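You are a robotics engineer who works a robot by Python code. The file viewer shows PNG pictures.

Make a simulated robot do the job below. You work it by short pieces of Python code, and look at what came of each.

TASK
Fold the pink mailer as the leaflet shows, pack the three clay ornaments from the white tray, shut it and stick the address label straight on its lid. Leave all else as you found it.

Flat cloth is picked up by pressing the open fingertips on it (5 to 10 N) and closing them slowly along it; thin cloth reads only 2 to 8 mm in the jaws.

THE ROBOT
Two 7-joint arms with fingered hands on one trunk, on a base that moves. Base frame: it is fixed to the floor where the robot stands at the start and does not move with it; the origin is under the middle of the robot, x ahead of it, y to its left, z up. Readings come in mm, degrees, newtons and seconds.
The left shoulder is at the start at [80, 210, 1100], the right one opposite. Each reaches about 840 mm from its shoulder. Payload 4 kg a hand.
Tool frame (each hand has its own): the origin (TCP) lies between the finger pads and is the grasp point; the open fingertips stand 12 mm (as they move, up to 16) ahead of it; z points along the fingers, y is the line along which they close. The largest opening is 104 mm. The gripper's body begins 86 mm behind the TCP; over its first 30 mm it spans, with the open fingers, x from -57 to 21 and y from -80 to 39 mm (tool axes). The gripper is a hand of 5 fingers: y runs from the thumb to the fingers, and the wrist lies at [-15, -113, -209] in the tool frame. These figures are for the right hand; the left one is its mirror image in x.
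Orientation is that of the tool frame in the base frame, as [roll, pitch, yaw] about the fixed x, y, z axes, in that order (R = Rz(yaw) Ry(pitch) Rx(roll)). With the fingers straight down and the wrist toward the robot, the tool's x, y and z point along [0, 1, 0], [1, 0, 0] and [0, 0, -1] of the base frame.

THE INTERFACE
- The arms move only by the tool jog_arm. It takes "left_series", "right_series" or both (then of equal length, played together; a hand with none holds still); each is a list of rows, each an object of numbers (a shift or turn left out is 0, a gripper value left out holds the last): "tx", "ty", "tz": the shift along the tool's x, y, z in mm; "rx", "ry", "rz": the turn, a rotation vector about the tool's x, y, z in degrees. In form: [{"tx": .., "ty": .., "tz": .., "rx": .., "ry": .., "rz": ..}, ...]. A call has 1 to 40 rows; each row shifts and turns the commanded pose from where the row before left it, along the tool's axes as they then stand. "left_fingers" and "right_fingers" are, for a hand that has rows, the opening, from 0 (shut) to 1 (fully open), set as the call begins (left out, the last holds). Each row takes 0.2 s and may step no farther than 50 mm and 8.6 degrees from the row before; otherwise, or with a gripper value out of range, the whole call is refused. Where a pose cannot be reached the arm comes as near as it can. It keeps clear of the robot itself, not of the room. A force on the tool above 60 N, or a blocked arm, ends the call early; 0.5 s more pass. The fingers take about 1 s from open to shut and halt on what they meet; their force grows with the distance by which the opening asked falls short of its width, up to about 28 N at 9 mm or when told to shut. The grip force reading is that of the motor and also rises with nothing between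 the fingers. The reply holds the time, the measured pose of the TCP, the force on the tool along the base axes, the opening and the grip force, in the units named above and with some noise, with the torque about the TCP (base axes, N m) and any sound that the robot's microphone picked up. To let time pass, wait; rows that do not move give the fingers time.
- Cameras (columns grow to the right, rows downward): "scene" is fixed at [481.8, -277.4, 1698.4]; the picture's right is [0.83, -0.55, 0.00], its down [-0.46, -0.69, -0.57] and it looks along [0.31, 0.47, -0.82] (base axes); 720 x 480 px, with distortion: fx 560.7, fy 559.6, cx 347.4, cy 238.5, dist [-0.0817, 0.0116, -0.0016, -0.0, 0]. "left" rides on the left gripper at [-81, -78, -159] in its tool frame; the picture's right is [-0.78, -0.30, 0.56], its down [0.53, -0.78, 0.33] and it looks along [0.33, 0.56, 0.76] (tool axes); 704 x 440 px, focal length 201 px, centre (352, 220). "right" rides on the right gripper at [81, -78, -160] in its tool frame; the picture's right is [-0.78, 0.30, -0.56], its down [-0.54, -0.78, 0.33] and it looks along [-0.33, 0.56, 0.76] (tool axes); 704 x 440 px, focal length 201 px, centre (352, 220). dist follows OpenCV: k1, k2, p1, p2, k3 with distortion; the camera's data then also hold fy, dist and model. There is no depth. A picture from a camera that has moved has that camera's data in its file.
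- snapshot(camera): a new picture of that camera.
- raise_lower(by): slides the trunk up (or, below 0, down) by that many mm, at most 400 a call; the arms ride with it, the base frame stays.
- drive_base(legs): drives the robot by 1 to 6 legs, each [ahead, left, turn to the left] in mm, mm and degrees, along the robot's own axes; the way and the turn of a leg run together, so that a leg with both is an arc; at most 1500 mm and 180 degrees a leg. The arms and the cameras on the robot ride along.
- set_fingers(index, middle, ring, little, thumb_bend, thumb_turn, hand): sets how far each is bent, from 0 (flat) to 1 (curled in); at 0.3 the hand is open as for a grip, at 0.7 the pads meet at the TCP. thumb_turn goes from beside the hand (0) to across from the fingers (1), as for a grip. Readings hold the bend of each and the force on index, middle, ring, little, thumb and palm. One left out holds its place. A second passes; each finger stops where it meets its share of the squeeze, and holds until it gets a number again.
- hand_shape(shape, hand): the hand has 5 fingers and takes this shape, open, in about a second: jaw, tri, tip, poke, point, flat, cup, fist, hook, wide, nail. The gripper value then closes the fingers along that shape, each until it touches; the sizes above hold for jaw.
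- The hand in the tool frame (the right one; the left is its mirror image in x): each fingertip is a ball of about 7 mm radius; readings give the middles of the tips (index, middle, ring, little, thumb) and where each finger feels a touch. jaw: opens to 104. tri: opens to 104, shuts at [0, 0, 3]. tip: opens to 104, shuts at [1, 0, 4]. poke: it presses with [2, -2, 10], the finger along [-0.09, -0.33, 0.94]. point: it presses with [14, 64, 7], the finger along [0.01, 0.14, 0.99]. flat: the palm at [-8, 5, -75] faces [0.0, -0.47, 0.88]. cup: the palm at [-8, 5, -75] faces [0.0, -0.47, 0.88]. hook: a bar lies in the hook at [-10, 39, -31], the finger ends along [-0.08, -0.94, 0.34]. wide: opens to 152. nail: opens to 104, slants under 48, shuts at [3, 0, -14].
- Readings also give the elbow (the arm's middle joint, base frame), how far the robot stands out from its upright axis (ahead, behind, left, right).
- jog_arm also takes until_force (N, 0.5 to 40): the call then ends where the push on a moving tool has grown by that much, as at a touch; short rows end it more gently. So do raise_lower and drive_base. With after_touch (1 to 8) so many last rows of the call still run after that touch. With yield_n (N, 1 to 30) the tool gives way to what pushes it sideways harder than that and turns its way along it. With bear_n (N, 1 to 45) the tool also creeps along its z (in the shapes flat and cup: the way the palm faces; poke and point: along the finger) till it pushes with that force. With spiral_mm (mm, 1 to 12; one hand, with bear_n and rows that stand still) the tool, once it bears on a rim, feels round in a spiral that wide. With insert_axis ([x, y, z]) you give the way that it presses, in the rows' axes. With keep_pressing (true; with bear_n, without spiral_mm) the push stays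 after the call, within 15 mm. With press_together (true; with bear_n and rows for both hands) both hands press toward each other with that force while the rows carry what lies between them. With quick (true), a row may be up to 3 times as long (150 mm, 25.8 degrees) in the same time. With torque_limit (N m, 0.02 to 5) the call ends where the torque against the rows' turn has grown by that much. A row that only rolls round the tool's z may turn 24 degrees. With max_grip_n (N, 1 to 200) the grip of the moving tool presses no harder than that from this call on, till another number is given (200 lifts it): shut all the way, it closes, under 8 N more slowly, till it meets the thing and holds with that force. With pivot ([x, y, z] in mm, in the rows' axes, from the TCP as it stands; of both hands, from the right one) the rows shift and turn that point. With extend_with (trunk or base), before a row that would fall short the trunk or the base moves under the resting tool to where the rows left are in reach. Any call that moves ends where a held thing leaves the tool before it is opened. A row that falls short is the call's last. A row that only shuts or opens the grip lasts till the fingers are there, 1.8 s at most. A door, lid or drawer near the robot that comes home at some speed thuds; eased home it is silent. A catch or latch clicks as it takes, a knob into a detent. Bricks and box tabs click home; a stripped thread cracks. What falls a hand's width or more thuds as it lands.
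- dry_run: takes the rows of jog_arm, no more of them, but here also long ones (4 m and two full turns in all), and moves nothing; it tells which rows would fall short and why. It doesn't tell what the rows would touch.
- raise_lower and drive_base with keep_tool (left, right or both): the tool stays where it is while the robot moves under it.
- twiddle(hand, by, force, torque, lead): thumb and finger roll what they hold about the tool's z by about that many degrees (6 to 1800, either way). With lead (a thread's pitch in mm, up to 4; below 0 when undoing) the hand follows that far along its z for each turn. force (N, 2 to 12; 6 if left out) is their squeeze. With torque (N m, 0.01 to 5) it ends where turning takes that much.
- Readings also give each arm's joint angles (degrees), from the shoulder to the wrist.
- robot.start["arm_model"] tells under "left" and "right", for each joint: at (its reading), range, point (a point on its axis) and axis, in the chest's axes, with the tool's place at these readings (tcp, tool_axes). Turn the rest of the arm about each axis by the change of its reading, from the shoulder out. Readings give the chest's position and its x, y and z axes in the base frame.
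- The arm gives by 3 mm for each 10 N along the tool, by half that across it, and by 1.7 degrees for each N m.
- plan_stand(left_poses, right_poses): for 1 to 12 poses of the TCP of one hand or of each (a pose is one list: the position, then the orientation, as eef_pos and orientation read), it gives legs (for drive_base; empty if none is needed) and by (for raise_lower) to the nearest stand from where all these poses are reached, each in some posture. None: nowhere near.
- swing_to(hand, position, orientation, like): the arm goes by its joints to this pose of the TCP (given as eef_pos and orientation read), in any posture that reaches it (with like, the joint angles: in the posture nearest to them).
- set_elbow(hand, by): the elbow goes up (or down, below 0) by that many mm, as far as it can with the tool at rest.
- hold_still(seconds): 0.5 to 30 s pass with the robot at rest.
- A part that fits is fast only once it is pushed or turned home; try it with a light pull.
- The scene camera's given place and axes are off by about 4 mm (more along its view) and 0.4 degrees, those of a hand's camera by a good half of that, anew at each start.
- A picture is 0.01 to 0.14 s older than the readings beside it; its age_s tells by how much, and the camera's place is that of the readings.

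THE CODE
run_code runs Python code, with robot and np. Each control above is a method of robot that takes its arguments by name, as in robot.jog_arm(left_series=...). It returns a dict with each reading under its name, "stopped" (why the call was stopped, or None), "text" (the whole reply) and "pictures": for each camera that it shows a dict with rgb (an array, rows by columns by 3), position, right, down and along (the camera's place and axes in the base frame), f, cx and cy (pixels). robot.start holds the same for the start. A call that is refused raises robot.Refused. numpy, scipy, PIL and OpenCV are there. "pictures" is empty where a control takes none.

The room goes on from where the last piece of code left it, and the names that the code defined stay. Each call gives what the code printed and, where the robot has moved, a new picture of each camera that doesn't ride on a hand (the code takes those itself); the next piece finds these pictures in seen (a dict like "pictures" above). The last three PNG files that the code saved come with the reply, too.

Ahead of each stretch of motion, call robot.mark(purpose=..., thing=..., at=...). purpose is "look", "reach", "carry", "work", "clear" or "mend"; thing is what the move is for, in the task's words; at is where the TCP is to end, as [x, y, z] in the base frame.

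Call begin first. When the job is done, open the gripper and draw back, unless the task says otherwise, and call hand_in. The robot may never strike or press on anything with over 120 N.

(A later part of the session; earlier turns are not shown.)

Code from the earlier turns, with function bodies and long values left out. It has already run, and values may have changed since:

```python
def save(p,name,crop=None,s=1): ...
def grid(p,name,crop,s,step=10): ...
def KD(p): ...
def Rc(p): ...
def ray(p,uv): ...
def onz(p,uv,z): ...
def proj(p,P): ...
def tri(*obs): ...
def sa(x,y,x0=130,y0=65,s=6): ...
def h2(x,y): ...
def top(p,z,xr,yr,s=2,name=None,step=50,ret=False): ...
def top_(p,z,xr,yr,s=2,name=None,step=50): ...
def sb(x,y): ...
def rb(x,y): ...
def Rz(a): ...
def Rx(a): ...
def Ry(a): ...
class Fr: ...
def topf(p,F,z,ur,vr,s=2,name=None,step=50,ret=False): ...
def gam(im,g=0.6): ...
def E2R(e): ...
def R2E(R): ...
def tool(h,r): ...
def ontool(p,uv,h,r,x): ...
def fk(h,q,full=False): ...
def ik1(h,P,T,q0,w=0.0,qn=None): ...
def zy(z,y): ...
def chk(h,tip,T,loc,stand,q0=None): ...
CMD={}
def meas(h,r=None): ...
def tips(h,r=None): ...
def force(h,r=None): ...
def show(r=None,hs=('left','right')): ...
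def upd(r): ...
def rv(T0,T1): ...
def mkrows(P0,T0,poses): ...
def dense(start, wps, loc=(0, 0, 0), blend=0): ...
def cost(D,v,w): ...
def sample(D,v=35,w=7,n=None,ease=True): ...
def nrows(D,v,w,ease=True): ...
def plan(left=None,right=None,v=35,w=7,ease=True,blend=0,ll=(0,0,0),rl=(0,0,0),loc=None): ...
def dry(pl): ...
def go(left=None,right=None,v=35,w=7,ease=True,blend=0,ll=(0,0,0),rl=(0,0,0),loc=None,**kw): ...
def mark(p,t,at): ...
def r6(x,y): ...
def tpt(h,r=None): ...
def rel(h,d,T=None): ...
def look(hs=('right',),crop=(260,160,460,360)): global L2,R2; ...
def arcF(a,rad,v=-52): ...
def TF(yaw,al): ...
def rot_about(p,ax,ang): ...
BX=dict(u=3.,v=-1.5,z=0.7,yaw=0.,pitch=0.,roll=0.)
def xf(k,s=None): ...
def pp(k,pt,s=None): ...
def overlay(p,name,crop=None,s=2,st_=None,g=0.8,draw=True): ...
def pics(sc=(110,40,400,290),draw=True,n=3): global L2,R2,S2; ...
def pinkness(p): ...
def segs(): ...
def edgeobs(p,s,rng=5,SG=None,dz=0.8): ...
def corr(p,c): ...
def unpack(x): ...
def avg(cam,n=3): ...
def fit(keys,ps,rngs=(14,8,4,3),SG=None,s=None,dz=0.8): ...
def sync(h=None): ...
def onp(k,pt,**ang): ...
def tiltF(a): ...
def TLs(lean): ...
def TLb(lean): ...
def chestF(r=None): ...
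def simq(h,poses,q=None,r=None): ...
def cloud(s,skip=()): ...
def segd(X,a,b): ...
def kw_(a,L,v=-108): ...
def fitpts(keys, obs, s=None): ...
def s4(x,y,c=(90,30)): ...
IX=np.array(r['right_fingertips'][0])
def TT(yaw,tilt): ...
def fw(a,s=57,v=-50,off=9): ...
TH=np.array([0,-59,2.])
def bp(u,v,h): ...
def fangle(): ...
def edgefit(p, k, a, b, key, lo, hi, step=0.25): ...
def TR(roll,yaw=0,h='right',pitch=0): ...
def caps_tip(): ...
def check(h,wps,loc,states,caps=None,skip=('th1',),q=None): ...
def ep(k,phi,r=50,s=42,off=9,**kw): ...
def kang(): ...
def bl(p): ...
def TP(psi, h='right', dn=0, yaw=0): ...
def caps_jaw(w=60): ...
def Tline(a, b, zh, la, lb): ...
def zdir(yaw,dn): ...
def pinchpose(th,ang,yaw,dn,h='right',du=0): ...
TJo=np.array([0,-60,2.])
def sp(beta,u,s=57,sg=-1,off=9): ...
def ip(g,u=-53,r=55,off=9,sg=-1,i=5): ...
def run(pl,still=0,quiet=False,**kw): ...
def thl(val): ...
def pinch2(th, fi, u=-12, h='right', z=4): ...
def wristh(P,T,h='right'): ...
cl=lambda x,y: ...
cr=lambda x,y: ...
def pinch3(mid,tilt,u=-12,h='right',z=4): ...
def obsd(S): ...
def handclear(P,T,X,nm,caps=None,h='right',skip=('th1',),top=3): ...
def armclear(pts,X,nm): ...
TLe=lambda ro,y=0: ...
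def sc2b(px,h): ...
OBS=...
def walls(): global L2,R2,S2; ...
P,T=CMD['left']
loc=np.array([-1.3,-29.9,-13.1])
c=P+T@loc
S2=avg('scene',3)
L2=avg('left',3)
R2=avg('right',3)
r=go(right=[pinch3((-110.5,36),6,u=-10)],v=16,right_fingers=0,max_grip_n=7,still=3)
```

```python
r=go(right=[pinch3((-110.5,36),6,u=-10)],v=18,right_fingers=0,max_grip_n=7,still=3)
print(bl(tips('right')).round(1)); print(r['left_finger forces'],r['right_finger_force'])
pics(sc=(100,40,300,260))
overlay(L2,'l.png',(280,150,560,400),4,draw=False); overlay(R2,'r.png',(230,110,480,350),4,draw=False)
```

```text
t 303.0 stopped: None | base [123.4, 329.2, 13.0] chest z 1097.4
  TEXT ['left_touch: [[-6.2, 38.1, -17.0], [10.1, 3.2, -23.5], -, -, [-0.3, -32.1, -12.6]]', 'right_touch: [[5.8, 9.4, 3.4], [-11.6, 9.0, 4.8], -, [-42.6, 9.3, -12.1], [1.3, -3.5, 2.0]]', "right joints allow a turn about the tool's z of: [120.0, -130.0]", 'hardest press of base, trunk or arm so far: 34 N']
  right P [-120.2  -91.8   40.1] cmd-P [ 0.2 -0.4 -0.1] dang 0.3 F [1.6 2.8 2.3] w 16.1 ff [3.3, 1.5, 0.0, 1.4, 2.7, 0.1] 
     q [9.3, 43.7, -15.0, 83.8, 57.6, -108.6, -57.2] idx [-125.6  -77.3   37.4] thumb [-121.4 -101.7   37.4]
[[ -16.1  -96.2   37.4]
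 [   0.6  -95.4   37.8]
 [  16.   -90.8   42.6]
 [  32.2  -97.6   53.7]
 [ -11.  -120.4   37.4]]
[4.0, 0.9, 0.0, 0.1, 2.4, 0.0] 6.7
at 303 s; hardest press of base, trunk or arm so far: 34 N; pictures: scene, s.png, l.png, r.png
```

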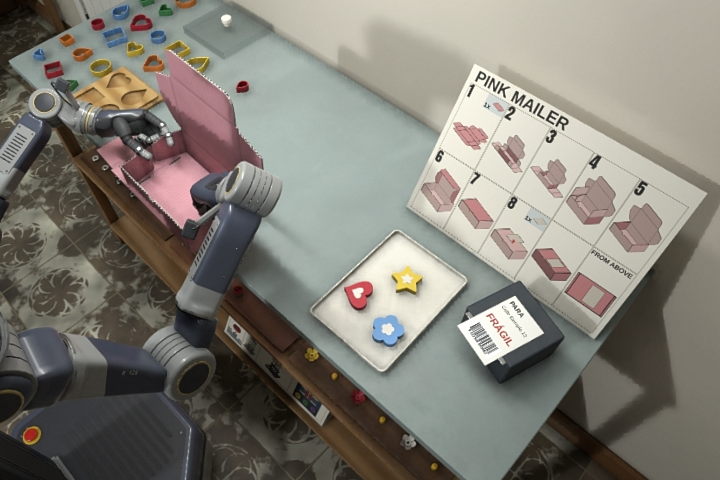

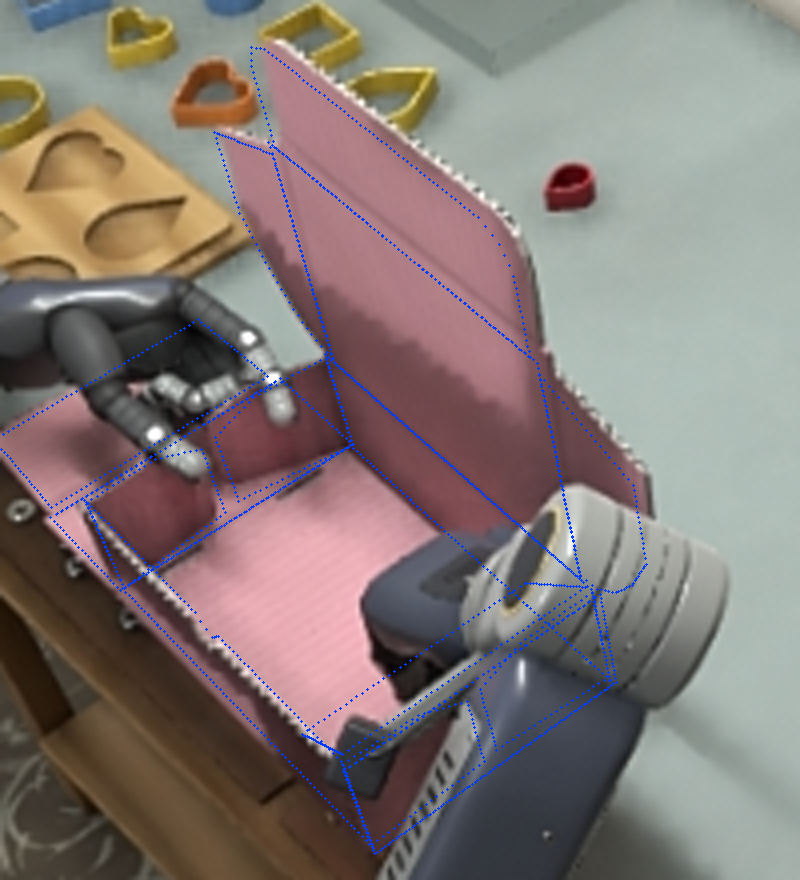

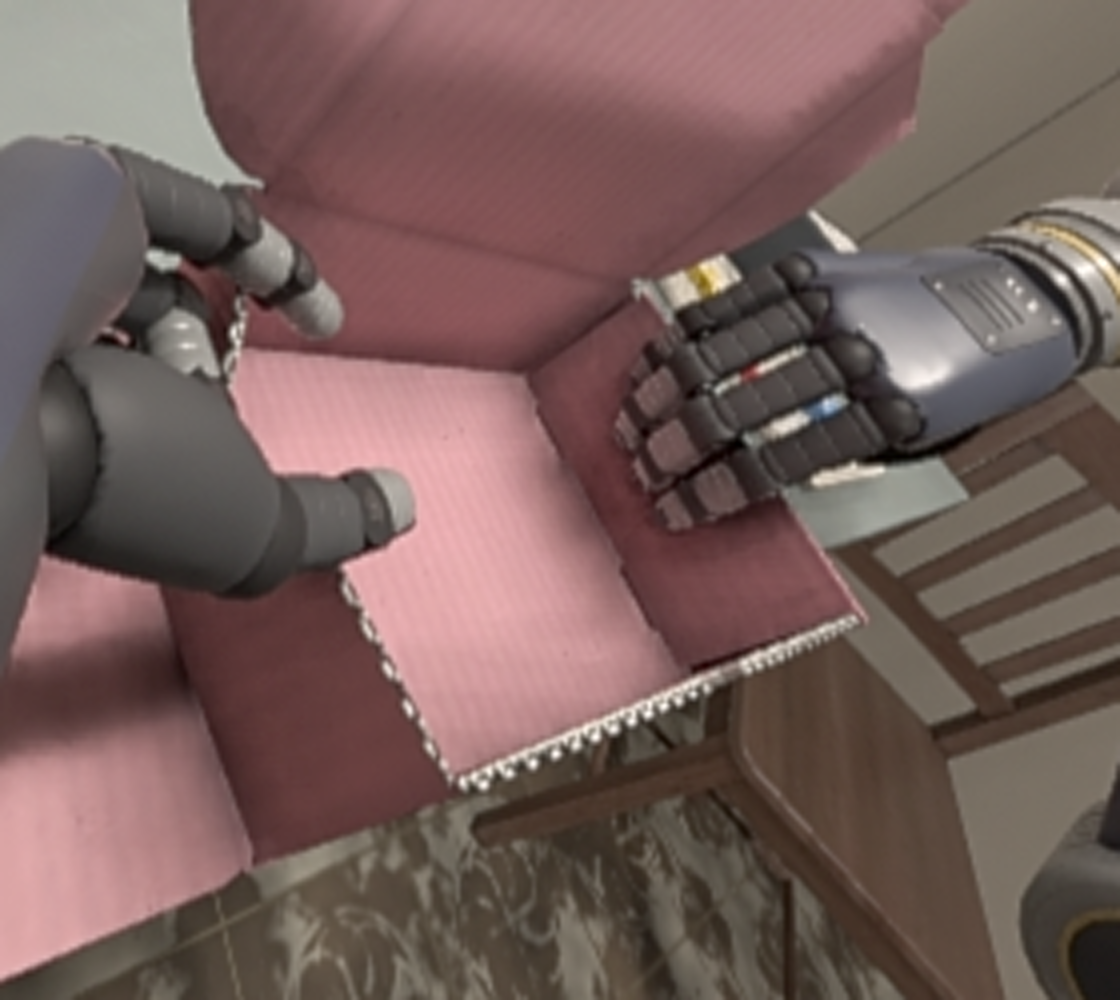

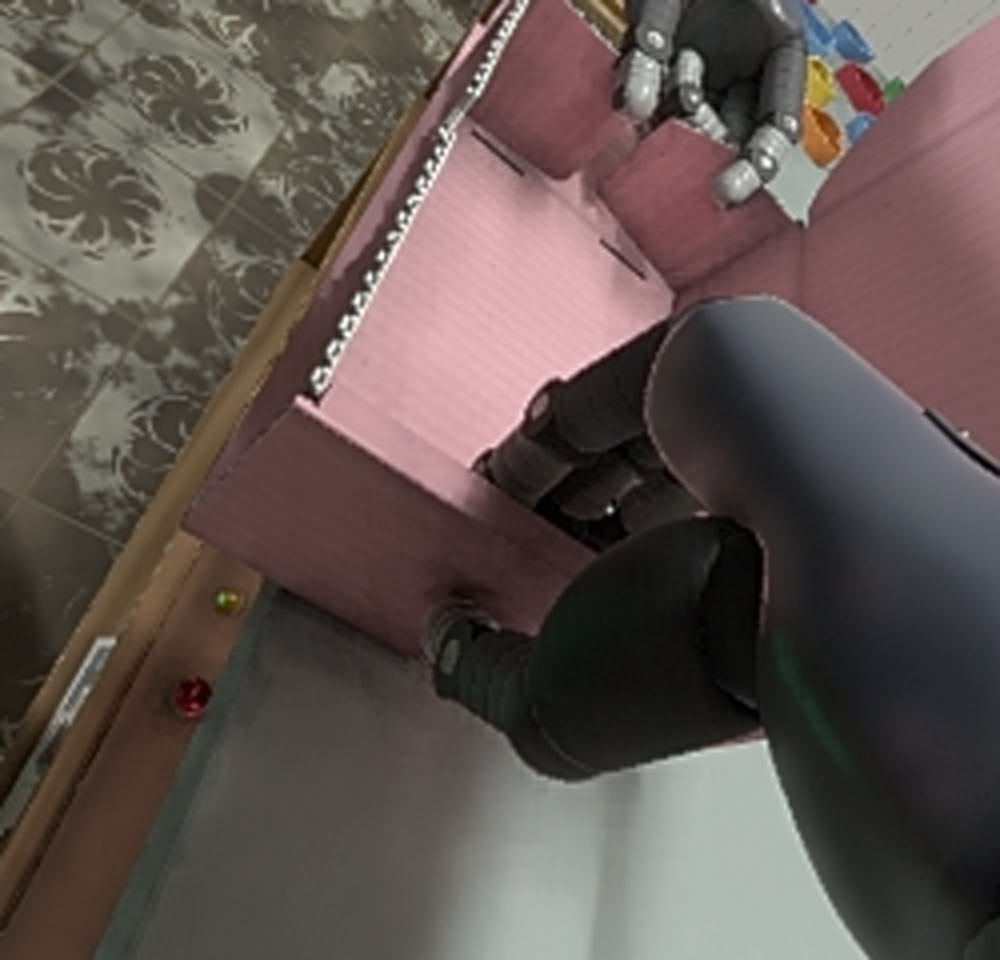

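```python
r=upd(robot.jog_arm(right_series=[{},{},{},{}],right_fingers=0,max_grip_n=25))
show(r,['right'])
print(bl(tips('right')).round(1)); print(r['left_finger forces'],r['right_finger_force'])
pics(sc=(100,40,300,260))
overlay(L2,'l.png',(380,200,520,340),7,draw=False); overlay(R2,'r.png',(230,110,480,350),4,draw=False)
```

```text
t 304.4 stopped: None | base [123.4, 329.1, 13.0] chest z 1097.4
  TEXT ['left_touch: [[-6.0, 38.8, -16.7], [10.6, 2.9, -23.8], -, -, [-0.4, -32.1, -12.9]]', 'right_touch: [[5.9, 7.6, 2.7], [-10.9, 7.0, 2.3], [-27.3, 8.2, -0.6], [-42.8, 9.0, -13.8], [0.7, -2.7, 0.7]]', "right joints allow a turn about the tool's z of: [120.0, -130.0]", 'hardest press of base, trunk or arm so far: 34 N']
  right P [-120.4  -91.8   40.4] cmd-P [ 0.4 -0.5 -0.4] dang 0.4 F [-0.6  0.4  0.5] w 10.9 ff [11.0, 5.2, 0.9, 3.6, 20.1, 0.0] 
     q [9.4, 43.6, -14.9, 83.8, 57.6, -108.7, -57.5] idx [-126.2  -80.5   38.6] thumb [-121.8  -98.4   38.6]
[[ -16.6  -99.3   38.6]
 [  -0.2  -98.2   38.5]
 [  17.3  -98.    42.1]
 [  32.3  -98.4   53.9]
 [ -11.5 -117.1   38.6]]
[3.6, 0.6, 0.1, 0.0, 2.4, 0.1] 24.8
at 304 s; hardest press of base, trunk or arm so far: 34 N; pictures: scene, s.png, l.png, r.png
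```

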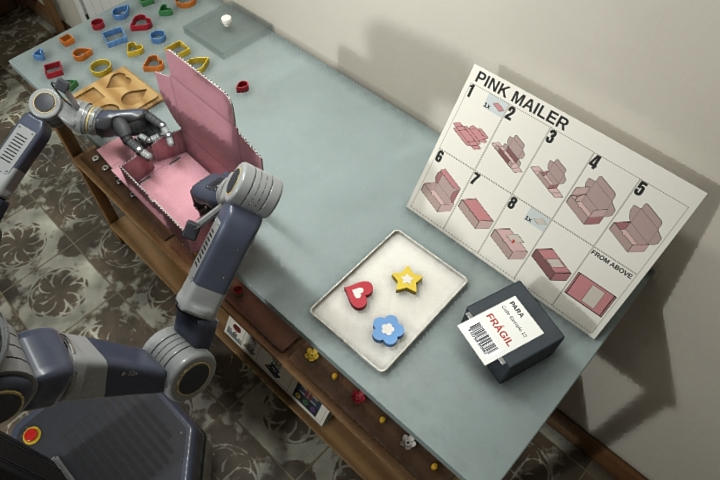

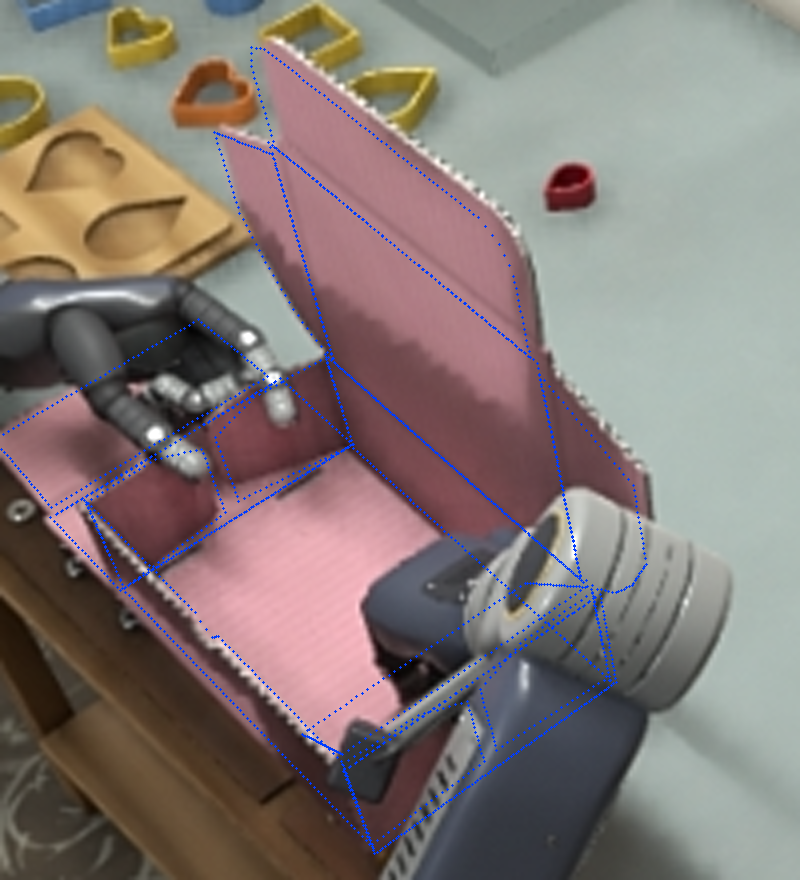

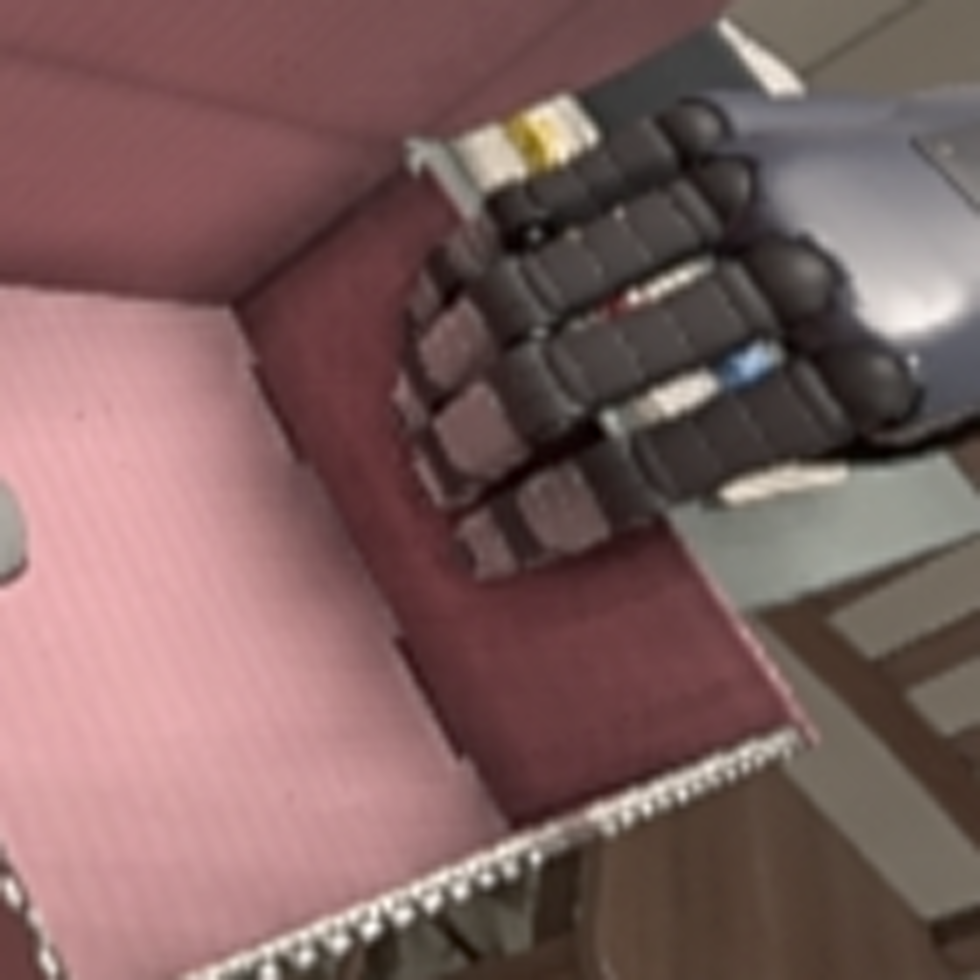

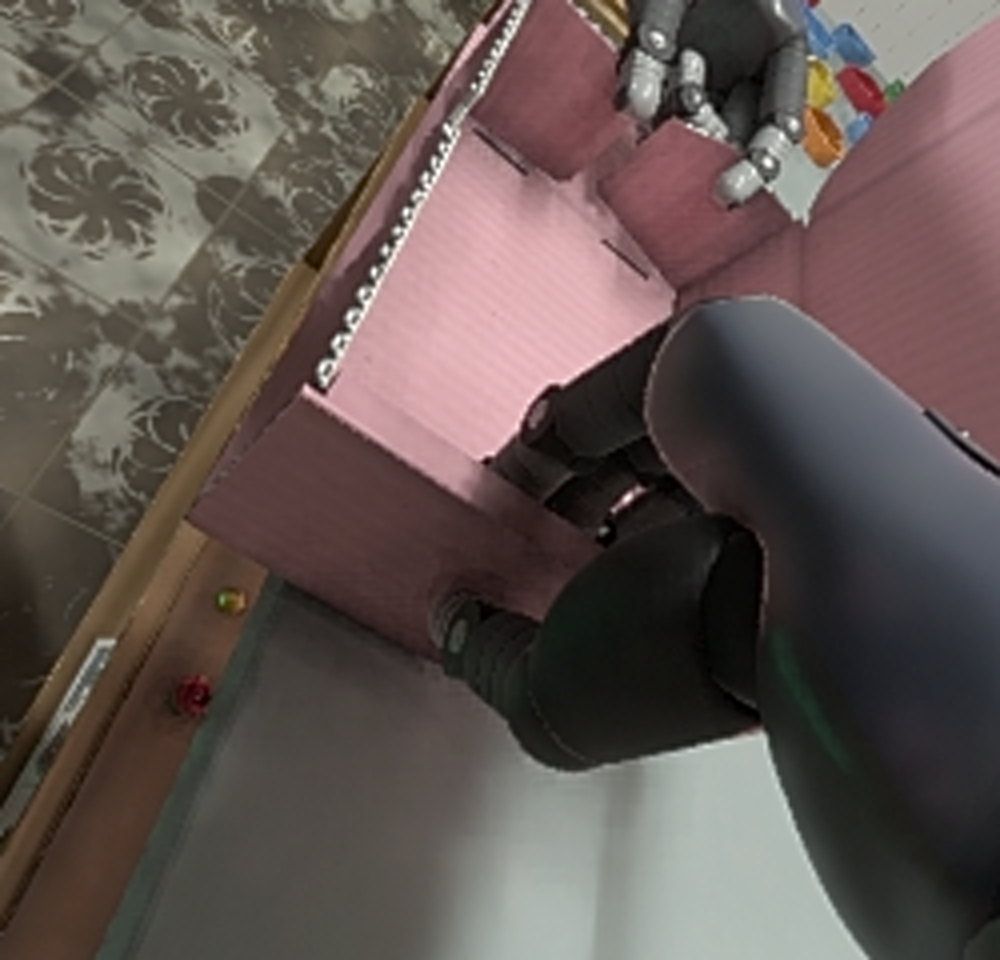

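```python
print(r['text']); print([k for k in r.keys()])
BX.update(oR=93,rR=90,iR=90,K=88,F=90)
R2=avg('right',5); L2=avg('left',5)
overlay(R2,'r.png',(260,170,400,300),8,draw=True); overlay(L2,'l.png',(380,200,520,340),8,draw=True)
```

```text
t: 304.4
left_eef_pos: [597.1, 586.3, 878.1]
left_orientation: [-175.8, 71.4, 103.7]
left_wrist_force: [0.2, 0.3, 5.4]
left_mean force: [0.38, -0.17, 5.53]
left_ft_torque: [0.11, -0.05, -0.06]
left_width: 37.3
left_finger_force: 3.5
left_shape: fingers
left_bend: [0.51, 0.94, 0.96, 0.97, 0.66, 0.96]
left_finger forces: [3.6, 0.6, 0.1, 0.0, 2.4, 0.1]
left_fingertips: [[-10.9, 29.7, 6.0], [9.1, -3.4, -47.7], [23.7, -5.7, -56.6], [35.8, -8.2, -63.3], [-8.1, -21.9, 5.0]]
left_touch: [[-6.0, 38.8, -16.7], [10.6, 2.9, -23.8], -, -, [-0.4, -32.1, -12.9]]
left_joint angles: [49.5, 23.9, -34.6, 89.8, 81.4, -75.0, 15.0]
left_elbow: [198.3, 651.9, 817.1]
right_eef_pos: [620.9, 371.8, 861.4]
right_orientation: [173.9, 0.1, -168.9]
right_wrist_force: [-0.7, 0.2, 0.5]
right_mean force: [-0.54, 1.02, 0.5]
right_ft_torque: [-0.02, -0.02, 0.16]
right_width: 10.9
right_finger_force: 24.8
right_shape: jaw
right_bend: [0.68, 0.67, 0.66, 0.67, 0.67, 1.0]
right_finger forces: [11.0, 5.2, 0.9, 3.6, 20.1, 0.0]
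right_fingertips: [[6.1, 10.9, 3.0], [-10.3, 11.9, 3.2], [-27.8, 12.4, -0.3], [-42.8, 13.1, -12.1], [1.2, -6.8, 1.1]]
right_touch: [[5.9, 7.6, 2.7], [-10.9, 7.0, 2.3], [-27.3, 8.2, -0.6], [-42.8, 9.0, -13.8], [0.7, -2.7, 0.7]]
right_joint angles: [9.4, 43.6, -14.9, 83.8, 57.6, -108.7, -57.5]
right_elbow: [447.1, 149.4, 869.7]
right joints allow a turn about the tool's z of: [120.0, -130.0]
trunk travel left (down, up): [-472.0, 368.0]
robot x, y, heading: [123.4, 329.1, 13.0]
stands out: [567.0, 270.0, 412.0, 300.0]
chest position: [129.1, 330.9, 1097.4]
chest axes: [[0.9744, 0.225, -0.0019], [-0.225, 0.9744, -0.0003], [0.0018, 0.0007, 1.0]]
hardest press of base, trunk or arm so far: 34 N
['stopped', 'text', 't', 'left_eef_pos', 'left_orientation', 'left_wrist_force', 'left_mean force', 'left_ft_torque', 'left_width', 'left_finger_force', 'left_shape', 'left_bend', 'left_finger forces', 'left_fingertips', 'left_touch', 'left_joint angles', 'left_elbow', 'right_eef_pos', 'right_orientation', 'right_wrist_force', 'right_mean force', 'right_ft_torque', 'right_width', 'right_finger_force', 'right_shape', 'right_bend', 'right_finger forces', 'right_fingertips', 'right_touch', 'right_joint angles', 'right_elbow', "right joints allow a turn about the tool's z of", 'trunk travel left (down, up)', 'robot x, y, heading', 'stands out', 'chest position', 'chest axes', 'hardest press of base, trunk or arm so far', 'pictures']
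at 304 s; hardest press of base, trunk or arm so far: 34 N; pictures: r.png, l.png
```

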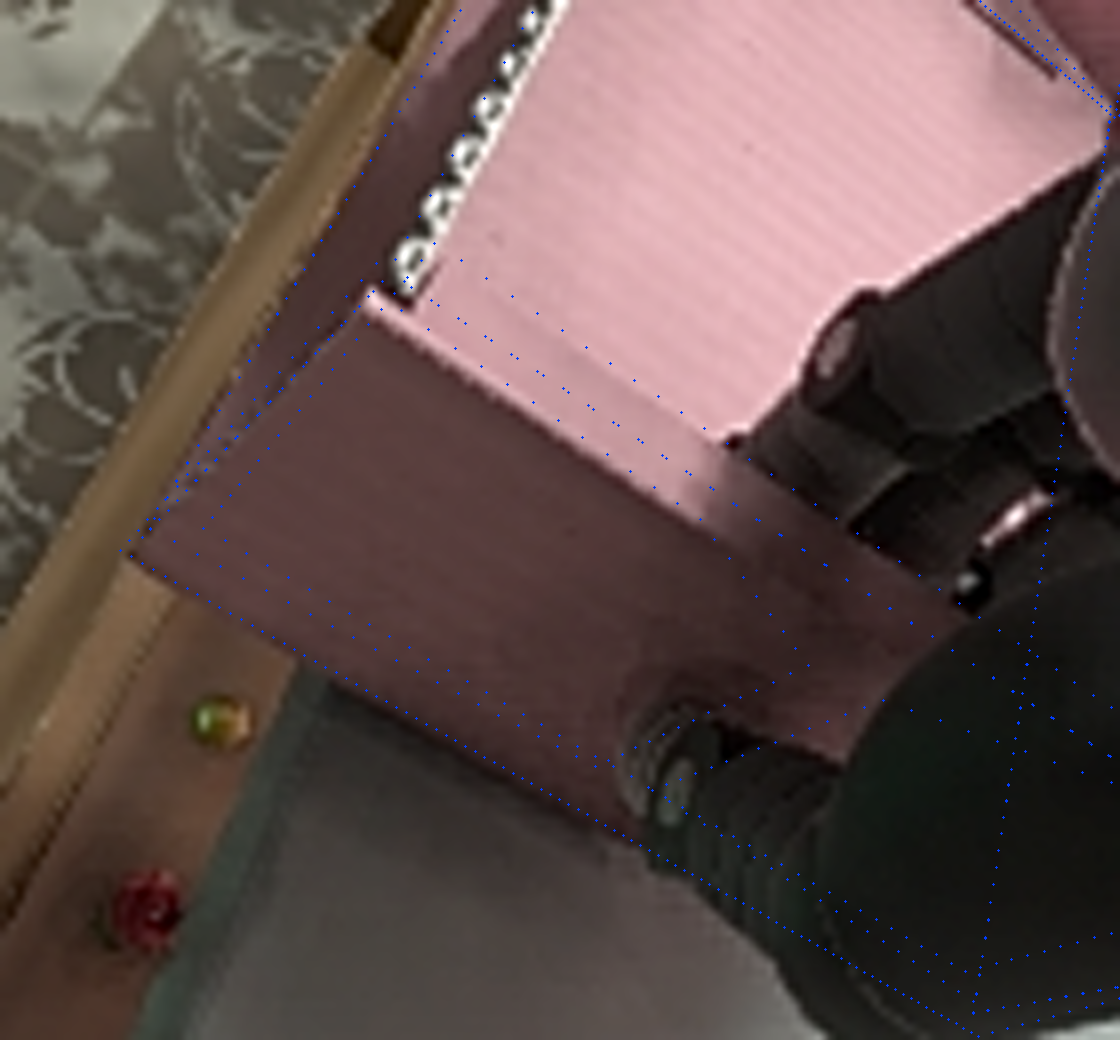

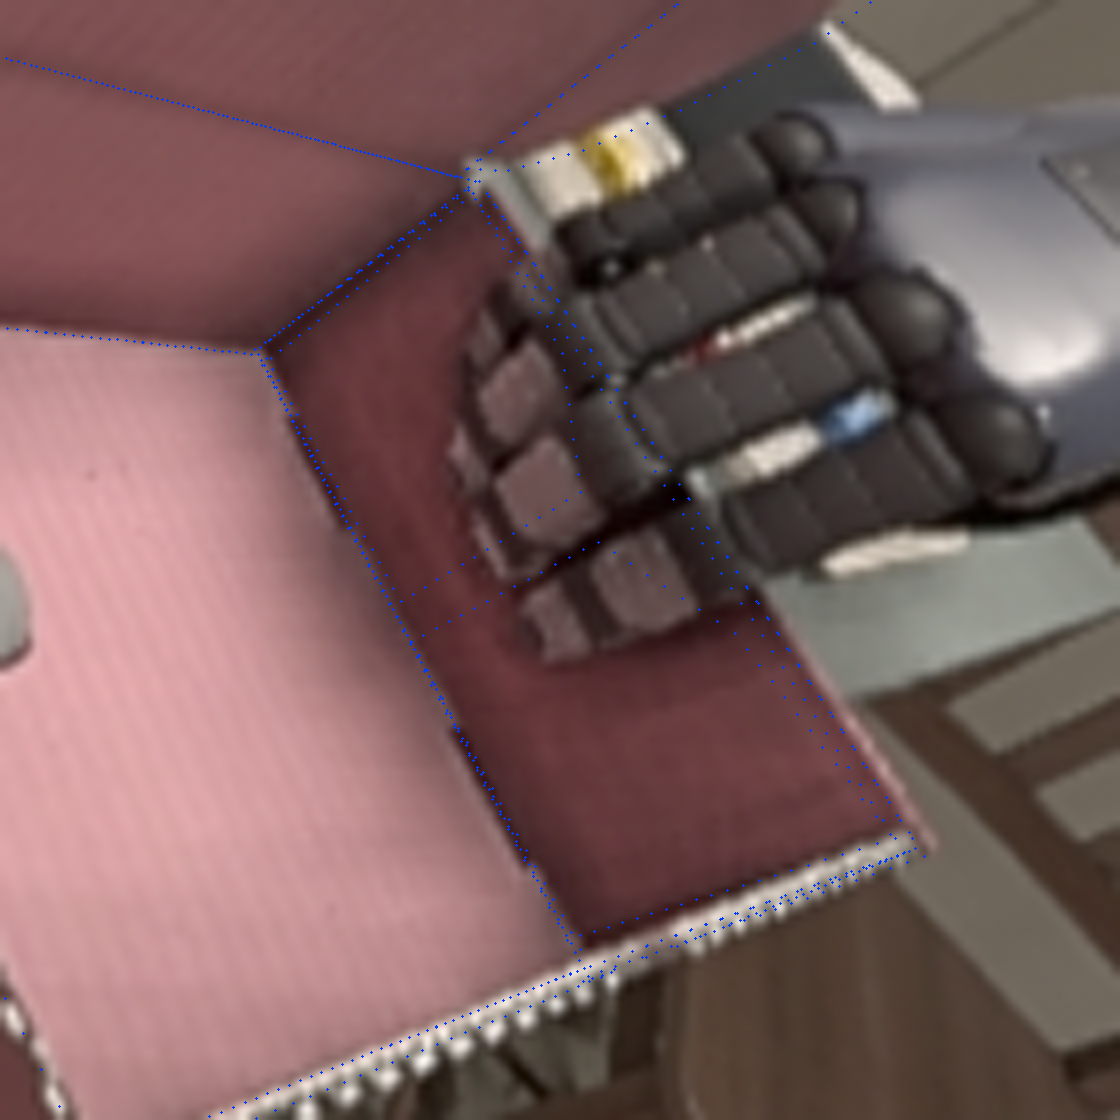

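```python
P,T=CMD['right']
r=go(right=[(P+Rz(BX['yaw'])@[0,-2.5,-1],T)],v=8,still=2)
print(bl(tips('right')).round(1)); print(r['left_finger forces'],r['right_finger_force'])
x=robot.snapshot(camera='left'); print(x['text'][-300:], x.keys())
R2=avg('right',5); L2=avg('left',5)
overlay(R2,'r.png',(260,170,400,300),8,draw=True); overlay(L2,'l.png',(380,200,520,340),8,draw=False)
```

```text
t 305.1 stopped: None | base [123.4, 329.2, 13.0] chest z 1096.7
  TEXT ['left_touch: [[-6.1, 38.2, -16.6], [8.8, 3.5, -24.0], -, -, [-0.3, -32.5, -13.5]]', 'right_touch: [[6.0, 7.5, 2.5], [-11.8, 7.0, 1.9], [-27.8, 8.3, -1.1], [-43.3, 8.5, -13.9], [1.5, -1.7, 0.5]]', "right joints allow a turn about the tool's z of: [120.0, -130.0]", 'hardest press of base, trunk or arm so far: 34 N']
  right P [-120.6  -92.    40.2] cmd-P [ 0.4 -2.8 -1.2] dang 0.7 F [-0.1  3.6  2.3] w 10.8 ff [11.9, 5.5, 1.9, 3.8, 19.6, 0.0] 
     q [10.7, 43.9, -16.8, 83.7, 59.0, -108.0, -57.2] idx [-126.4  -79.6   38.8] thumb [-121.9  -98.6   38.4]
[[ -16.8  -98.5   38.8]
 [  -0.4  -98.3   38.3]
 [  16.6  -97.    43.1]
 [  32.1  -98.4   53.6]
 [ -11.6 -117.3   38.4]]
[3.9, 0.8, 0.0, 0.0, 2.6, 0.0] 24.7
taken dict_keys(['stopped', 'text', 'taken', 'pictures'])
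at 305 s; hardest press of base, trunk or arm so far: 34 N; pictures: scene, r.png, l.png
```

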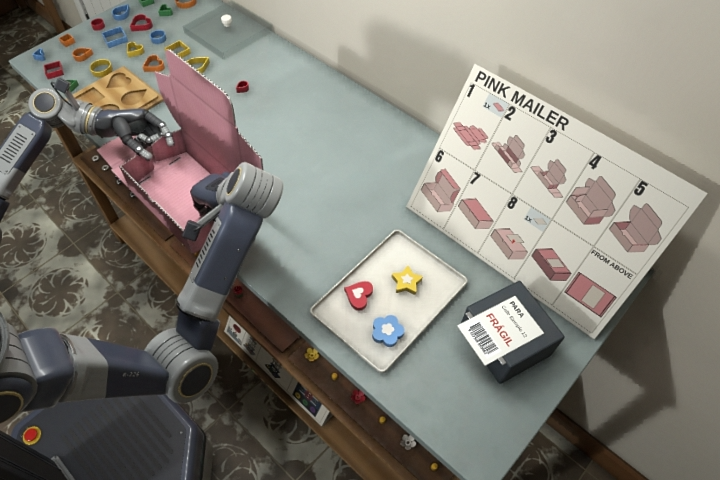

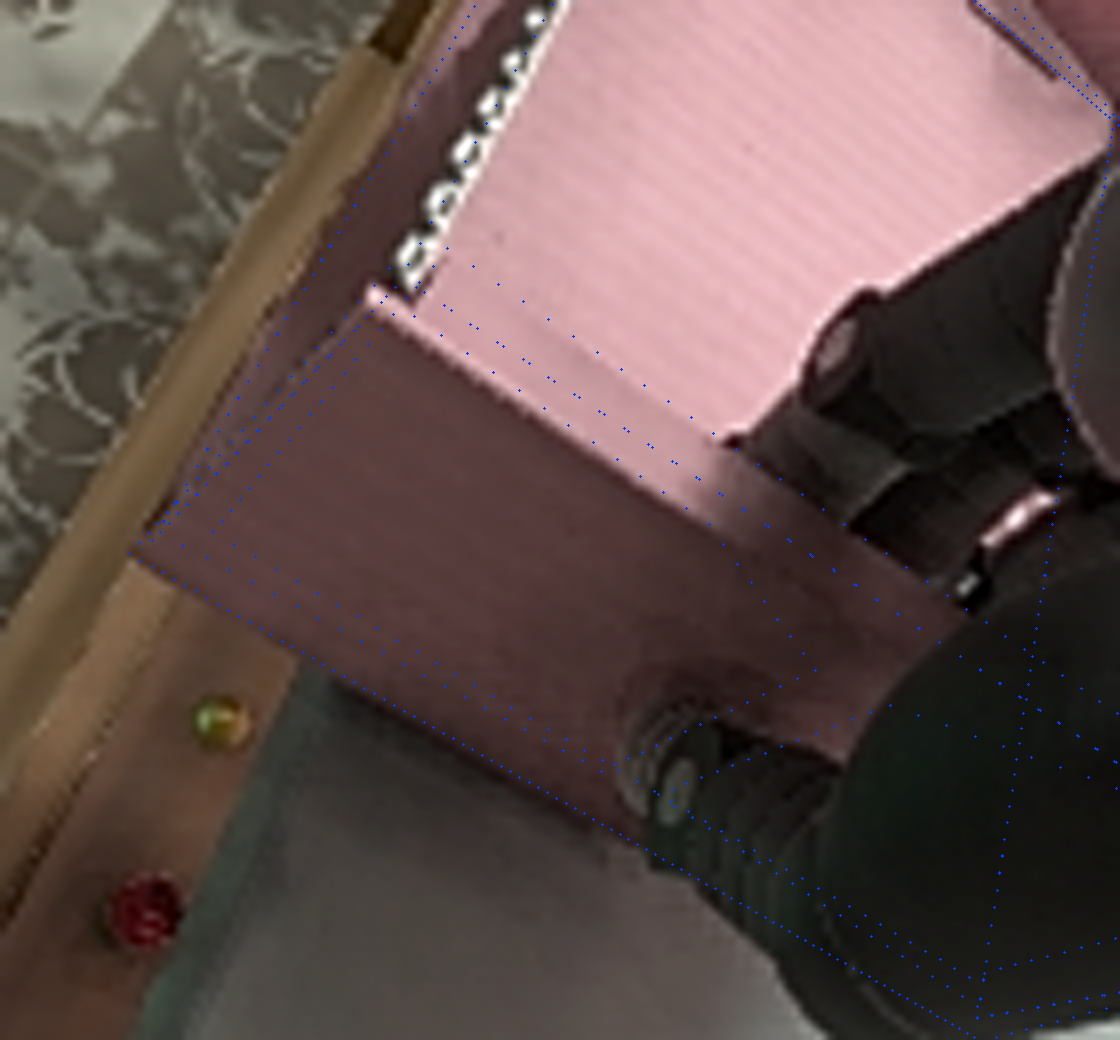

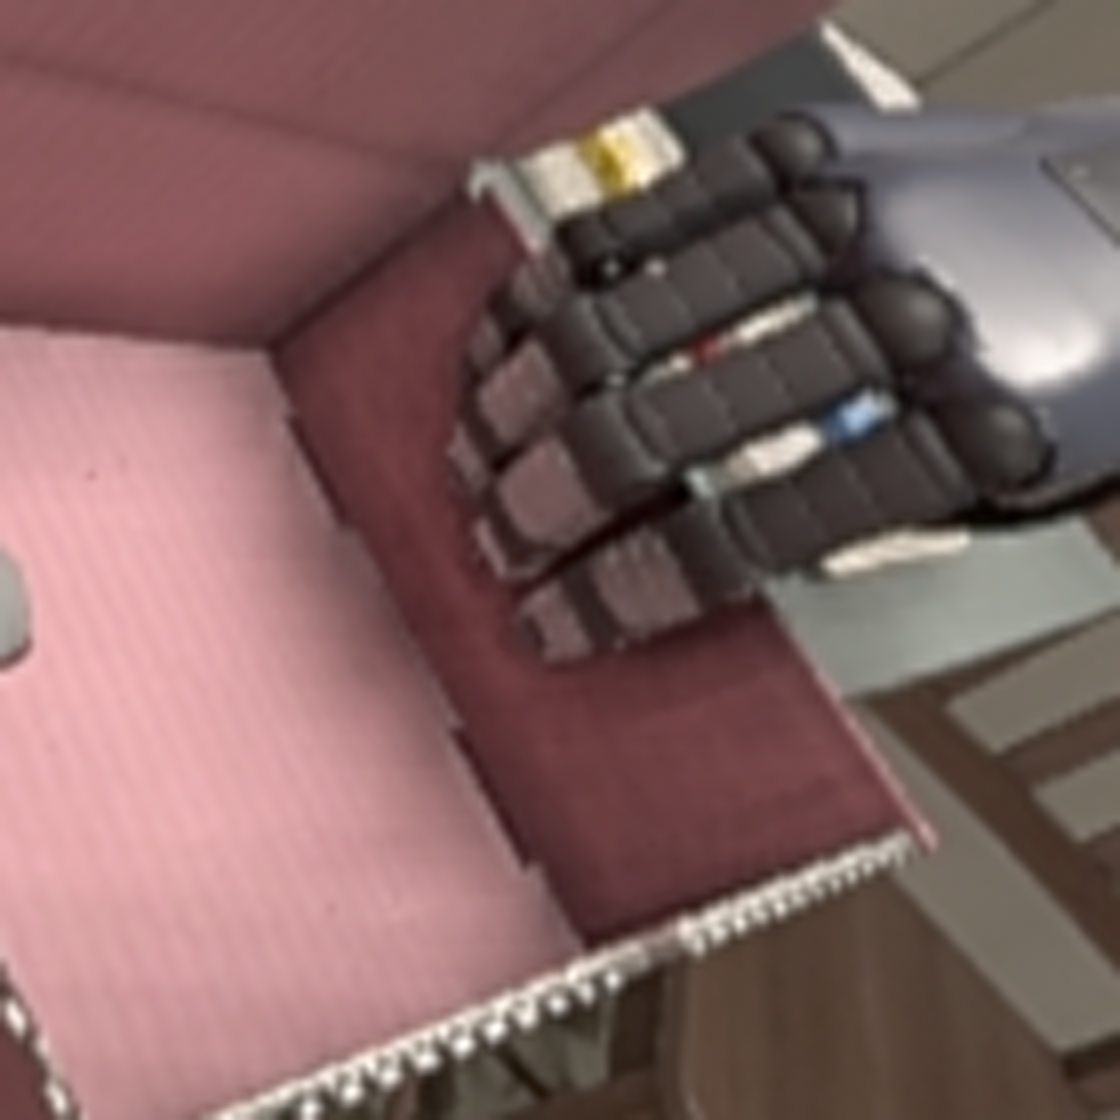

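```python
P,T=CMD['right']
r=go(right=[(P+Rz(BX['yaw'])@[0,2,1],T)],v=8,still=3,right_fingers=0.22)
print(bl(tips('right')).round(1)); print(r['left_finger forces'],r['right_finger_force'])
R2=avg('right',5); L2=avg('left',5)
overlay(R2,'r.png',(260,170,400,300),8,draw=False); overlay(L2,'l.png',(380,200,520,340),8,draw=False)
```

```text
t 306.4 stopped: None | base [123.4, 329.1, 13.0] chest z 1096.0
  TEXT ['left_touch: [[-5.9, 38.5, -17.0], [10.6, 2.2, -23.6], -, -, [0.0, -31.7, -13.0]]', "right joints allow a turn about the tool's z of: [120.0, -130.0]", 'hardest press of base, trunk or arm so far: 34 N']
  right P [-120.2  -92.6   39. ] cmd-P [ 0.1 -0.2  1. ] dang 0.3 F [0.  0.  0.1] w 24.0 ff [0.0, 0.0, 0.0, 0.0, 0.0, 0.0] 
     q [10.6, 43.9, -16.8, 83.7, 58.7, -107.8, -56.8] idx [-125.1  -73.8   36.7] thumb [-120.9 -110.1   35.7]
[[ -15.7  -92.7   36.7]
 [   1.6  -93.2   37.6]
 [  18.2  -93.3   41.2]
 [  32.9  -91.8   52.2]
 [ -10.2 -128.8   35.7]]
[3.5, 0.7, 0.0, 0.1, 2.6, 0.1] 0.0
at 306 s; hardest press of base, trunk or arm so far: 34 N; pictures: scene, r.png, l.png
```

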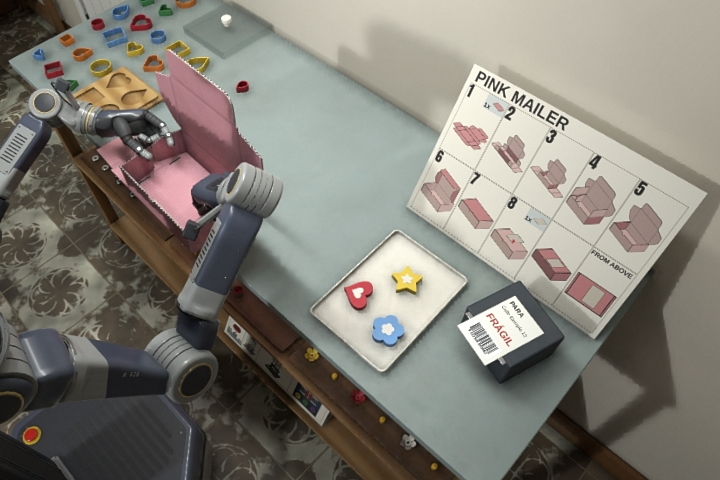

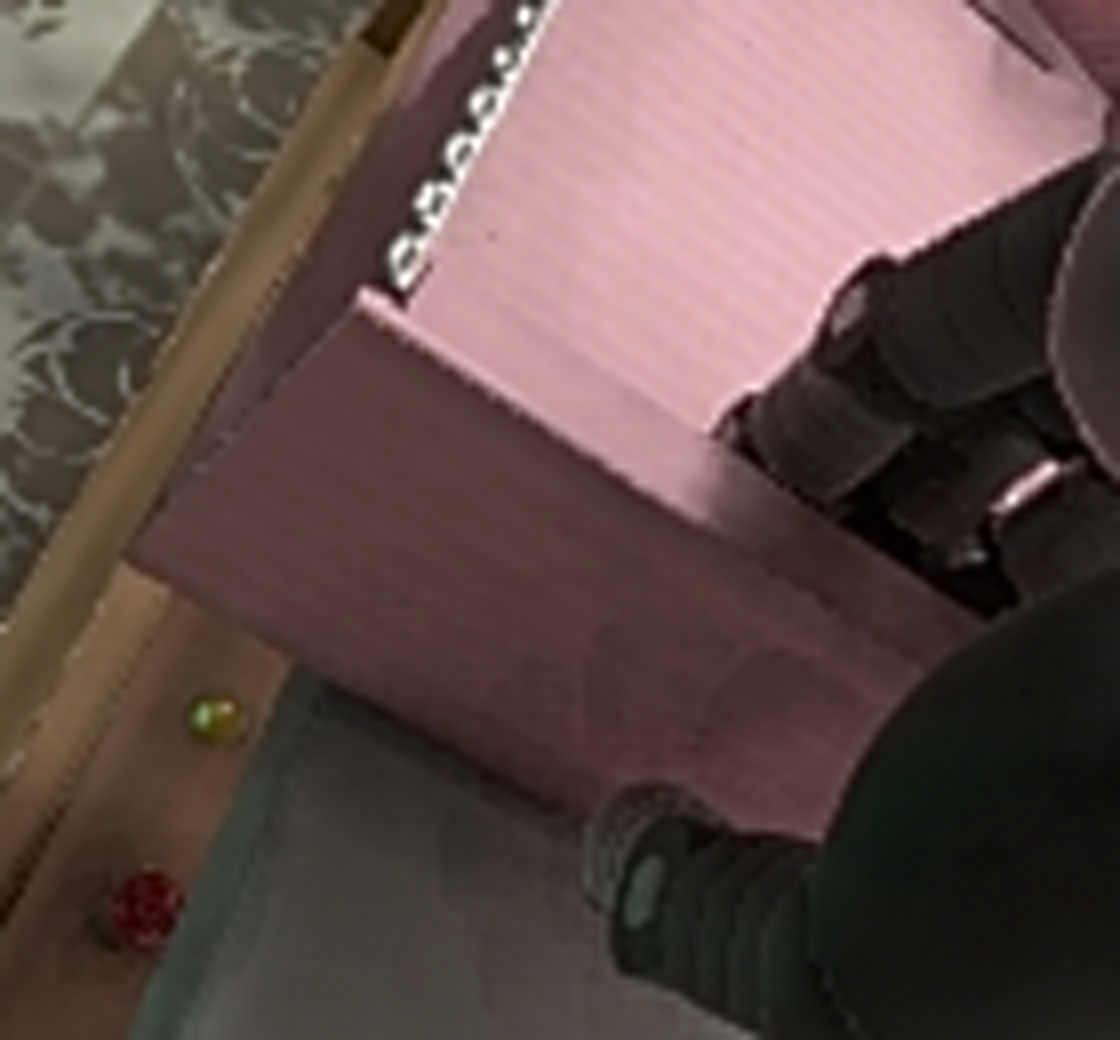

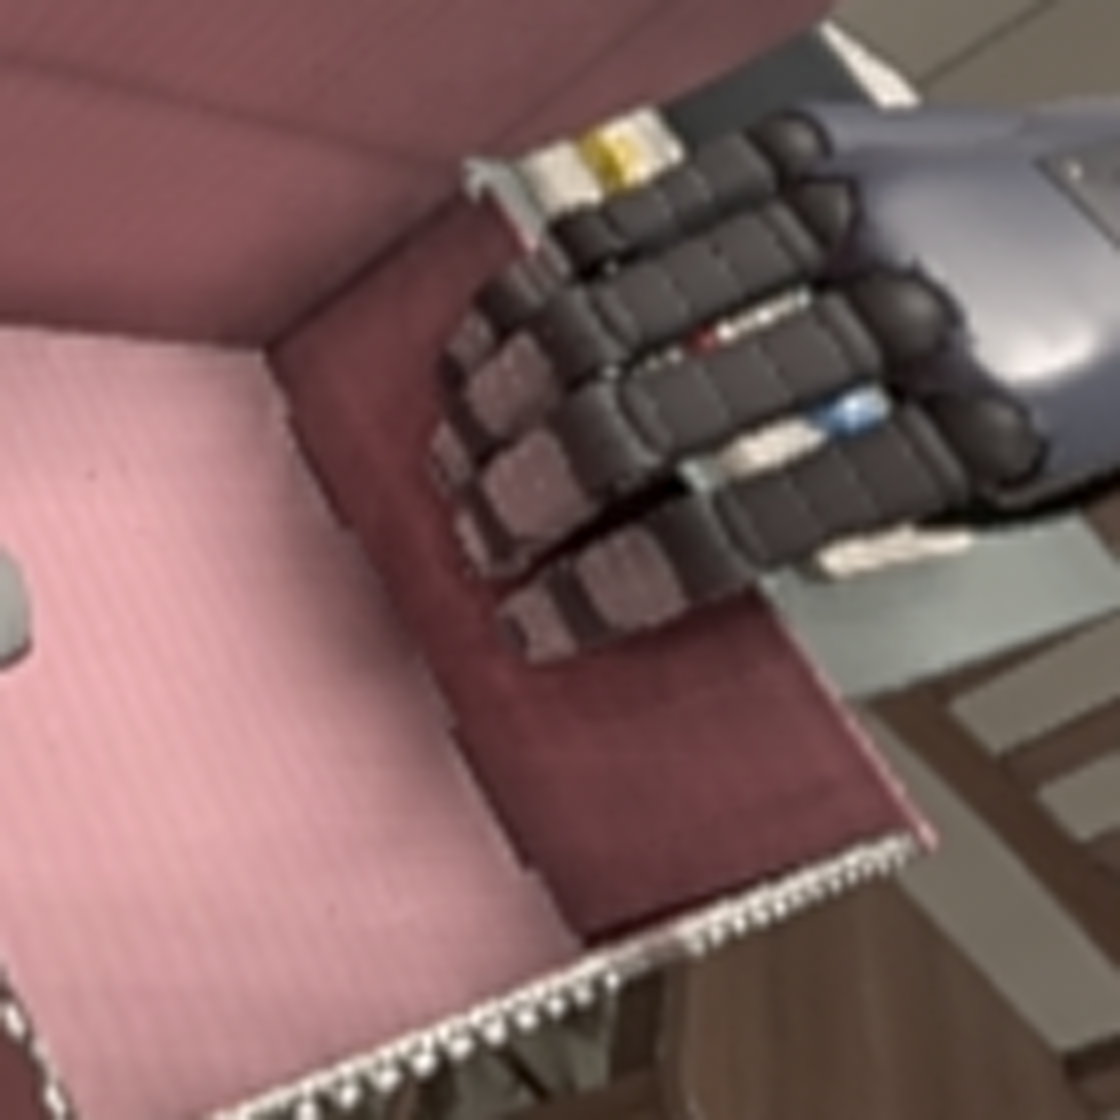

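```python
BX.update(oR=91.5,rR=90,iR=92,eFR=90,eKR=90)
print(OBS); print(TH,IX,TJo)
```

```text
[('mould', (-140, 292, 0), (35, 480, 30)), ('tray', (-112, -556, 0), (126, -368, 16)), ('disp', (20, -665, 0), (135, -535, 75)), ('cutters', (55, 295, 0), (330, 600, 27)), ('red', (160, 175, 0), (200, 215, 27)), ('leaflet', (165, -730, 0), (330, -308, 265))]
[  0. -59.   2.] [ 0.6 56.1  3.2] [  0. -60.   2.]
at 306 s; hardest press of base, trunk or arm so far: 34 N; pictures: none, as the robot has not moved
```

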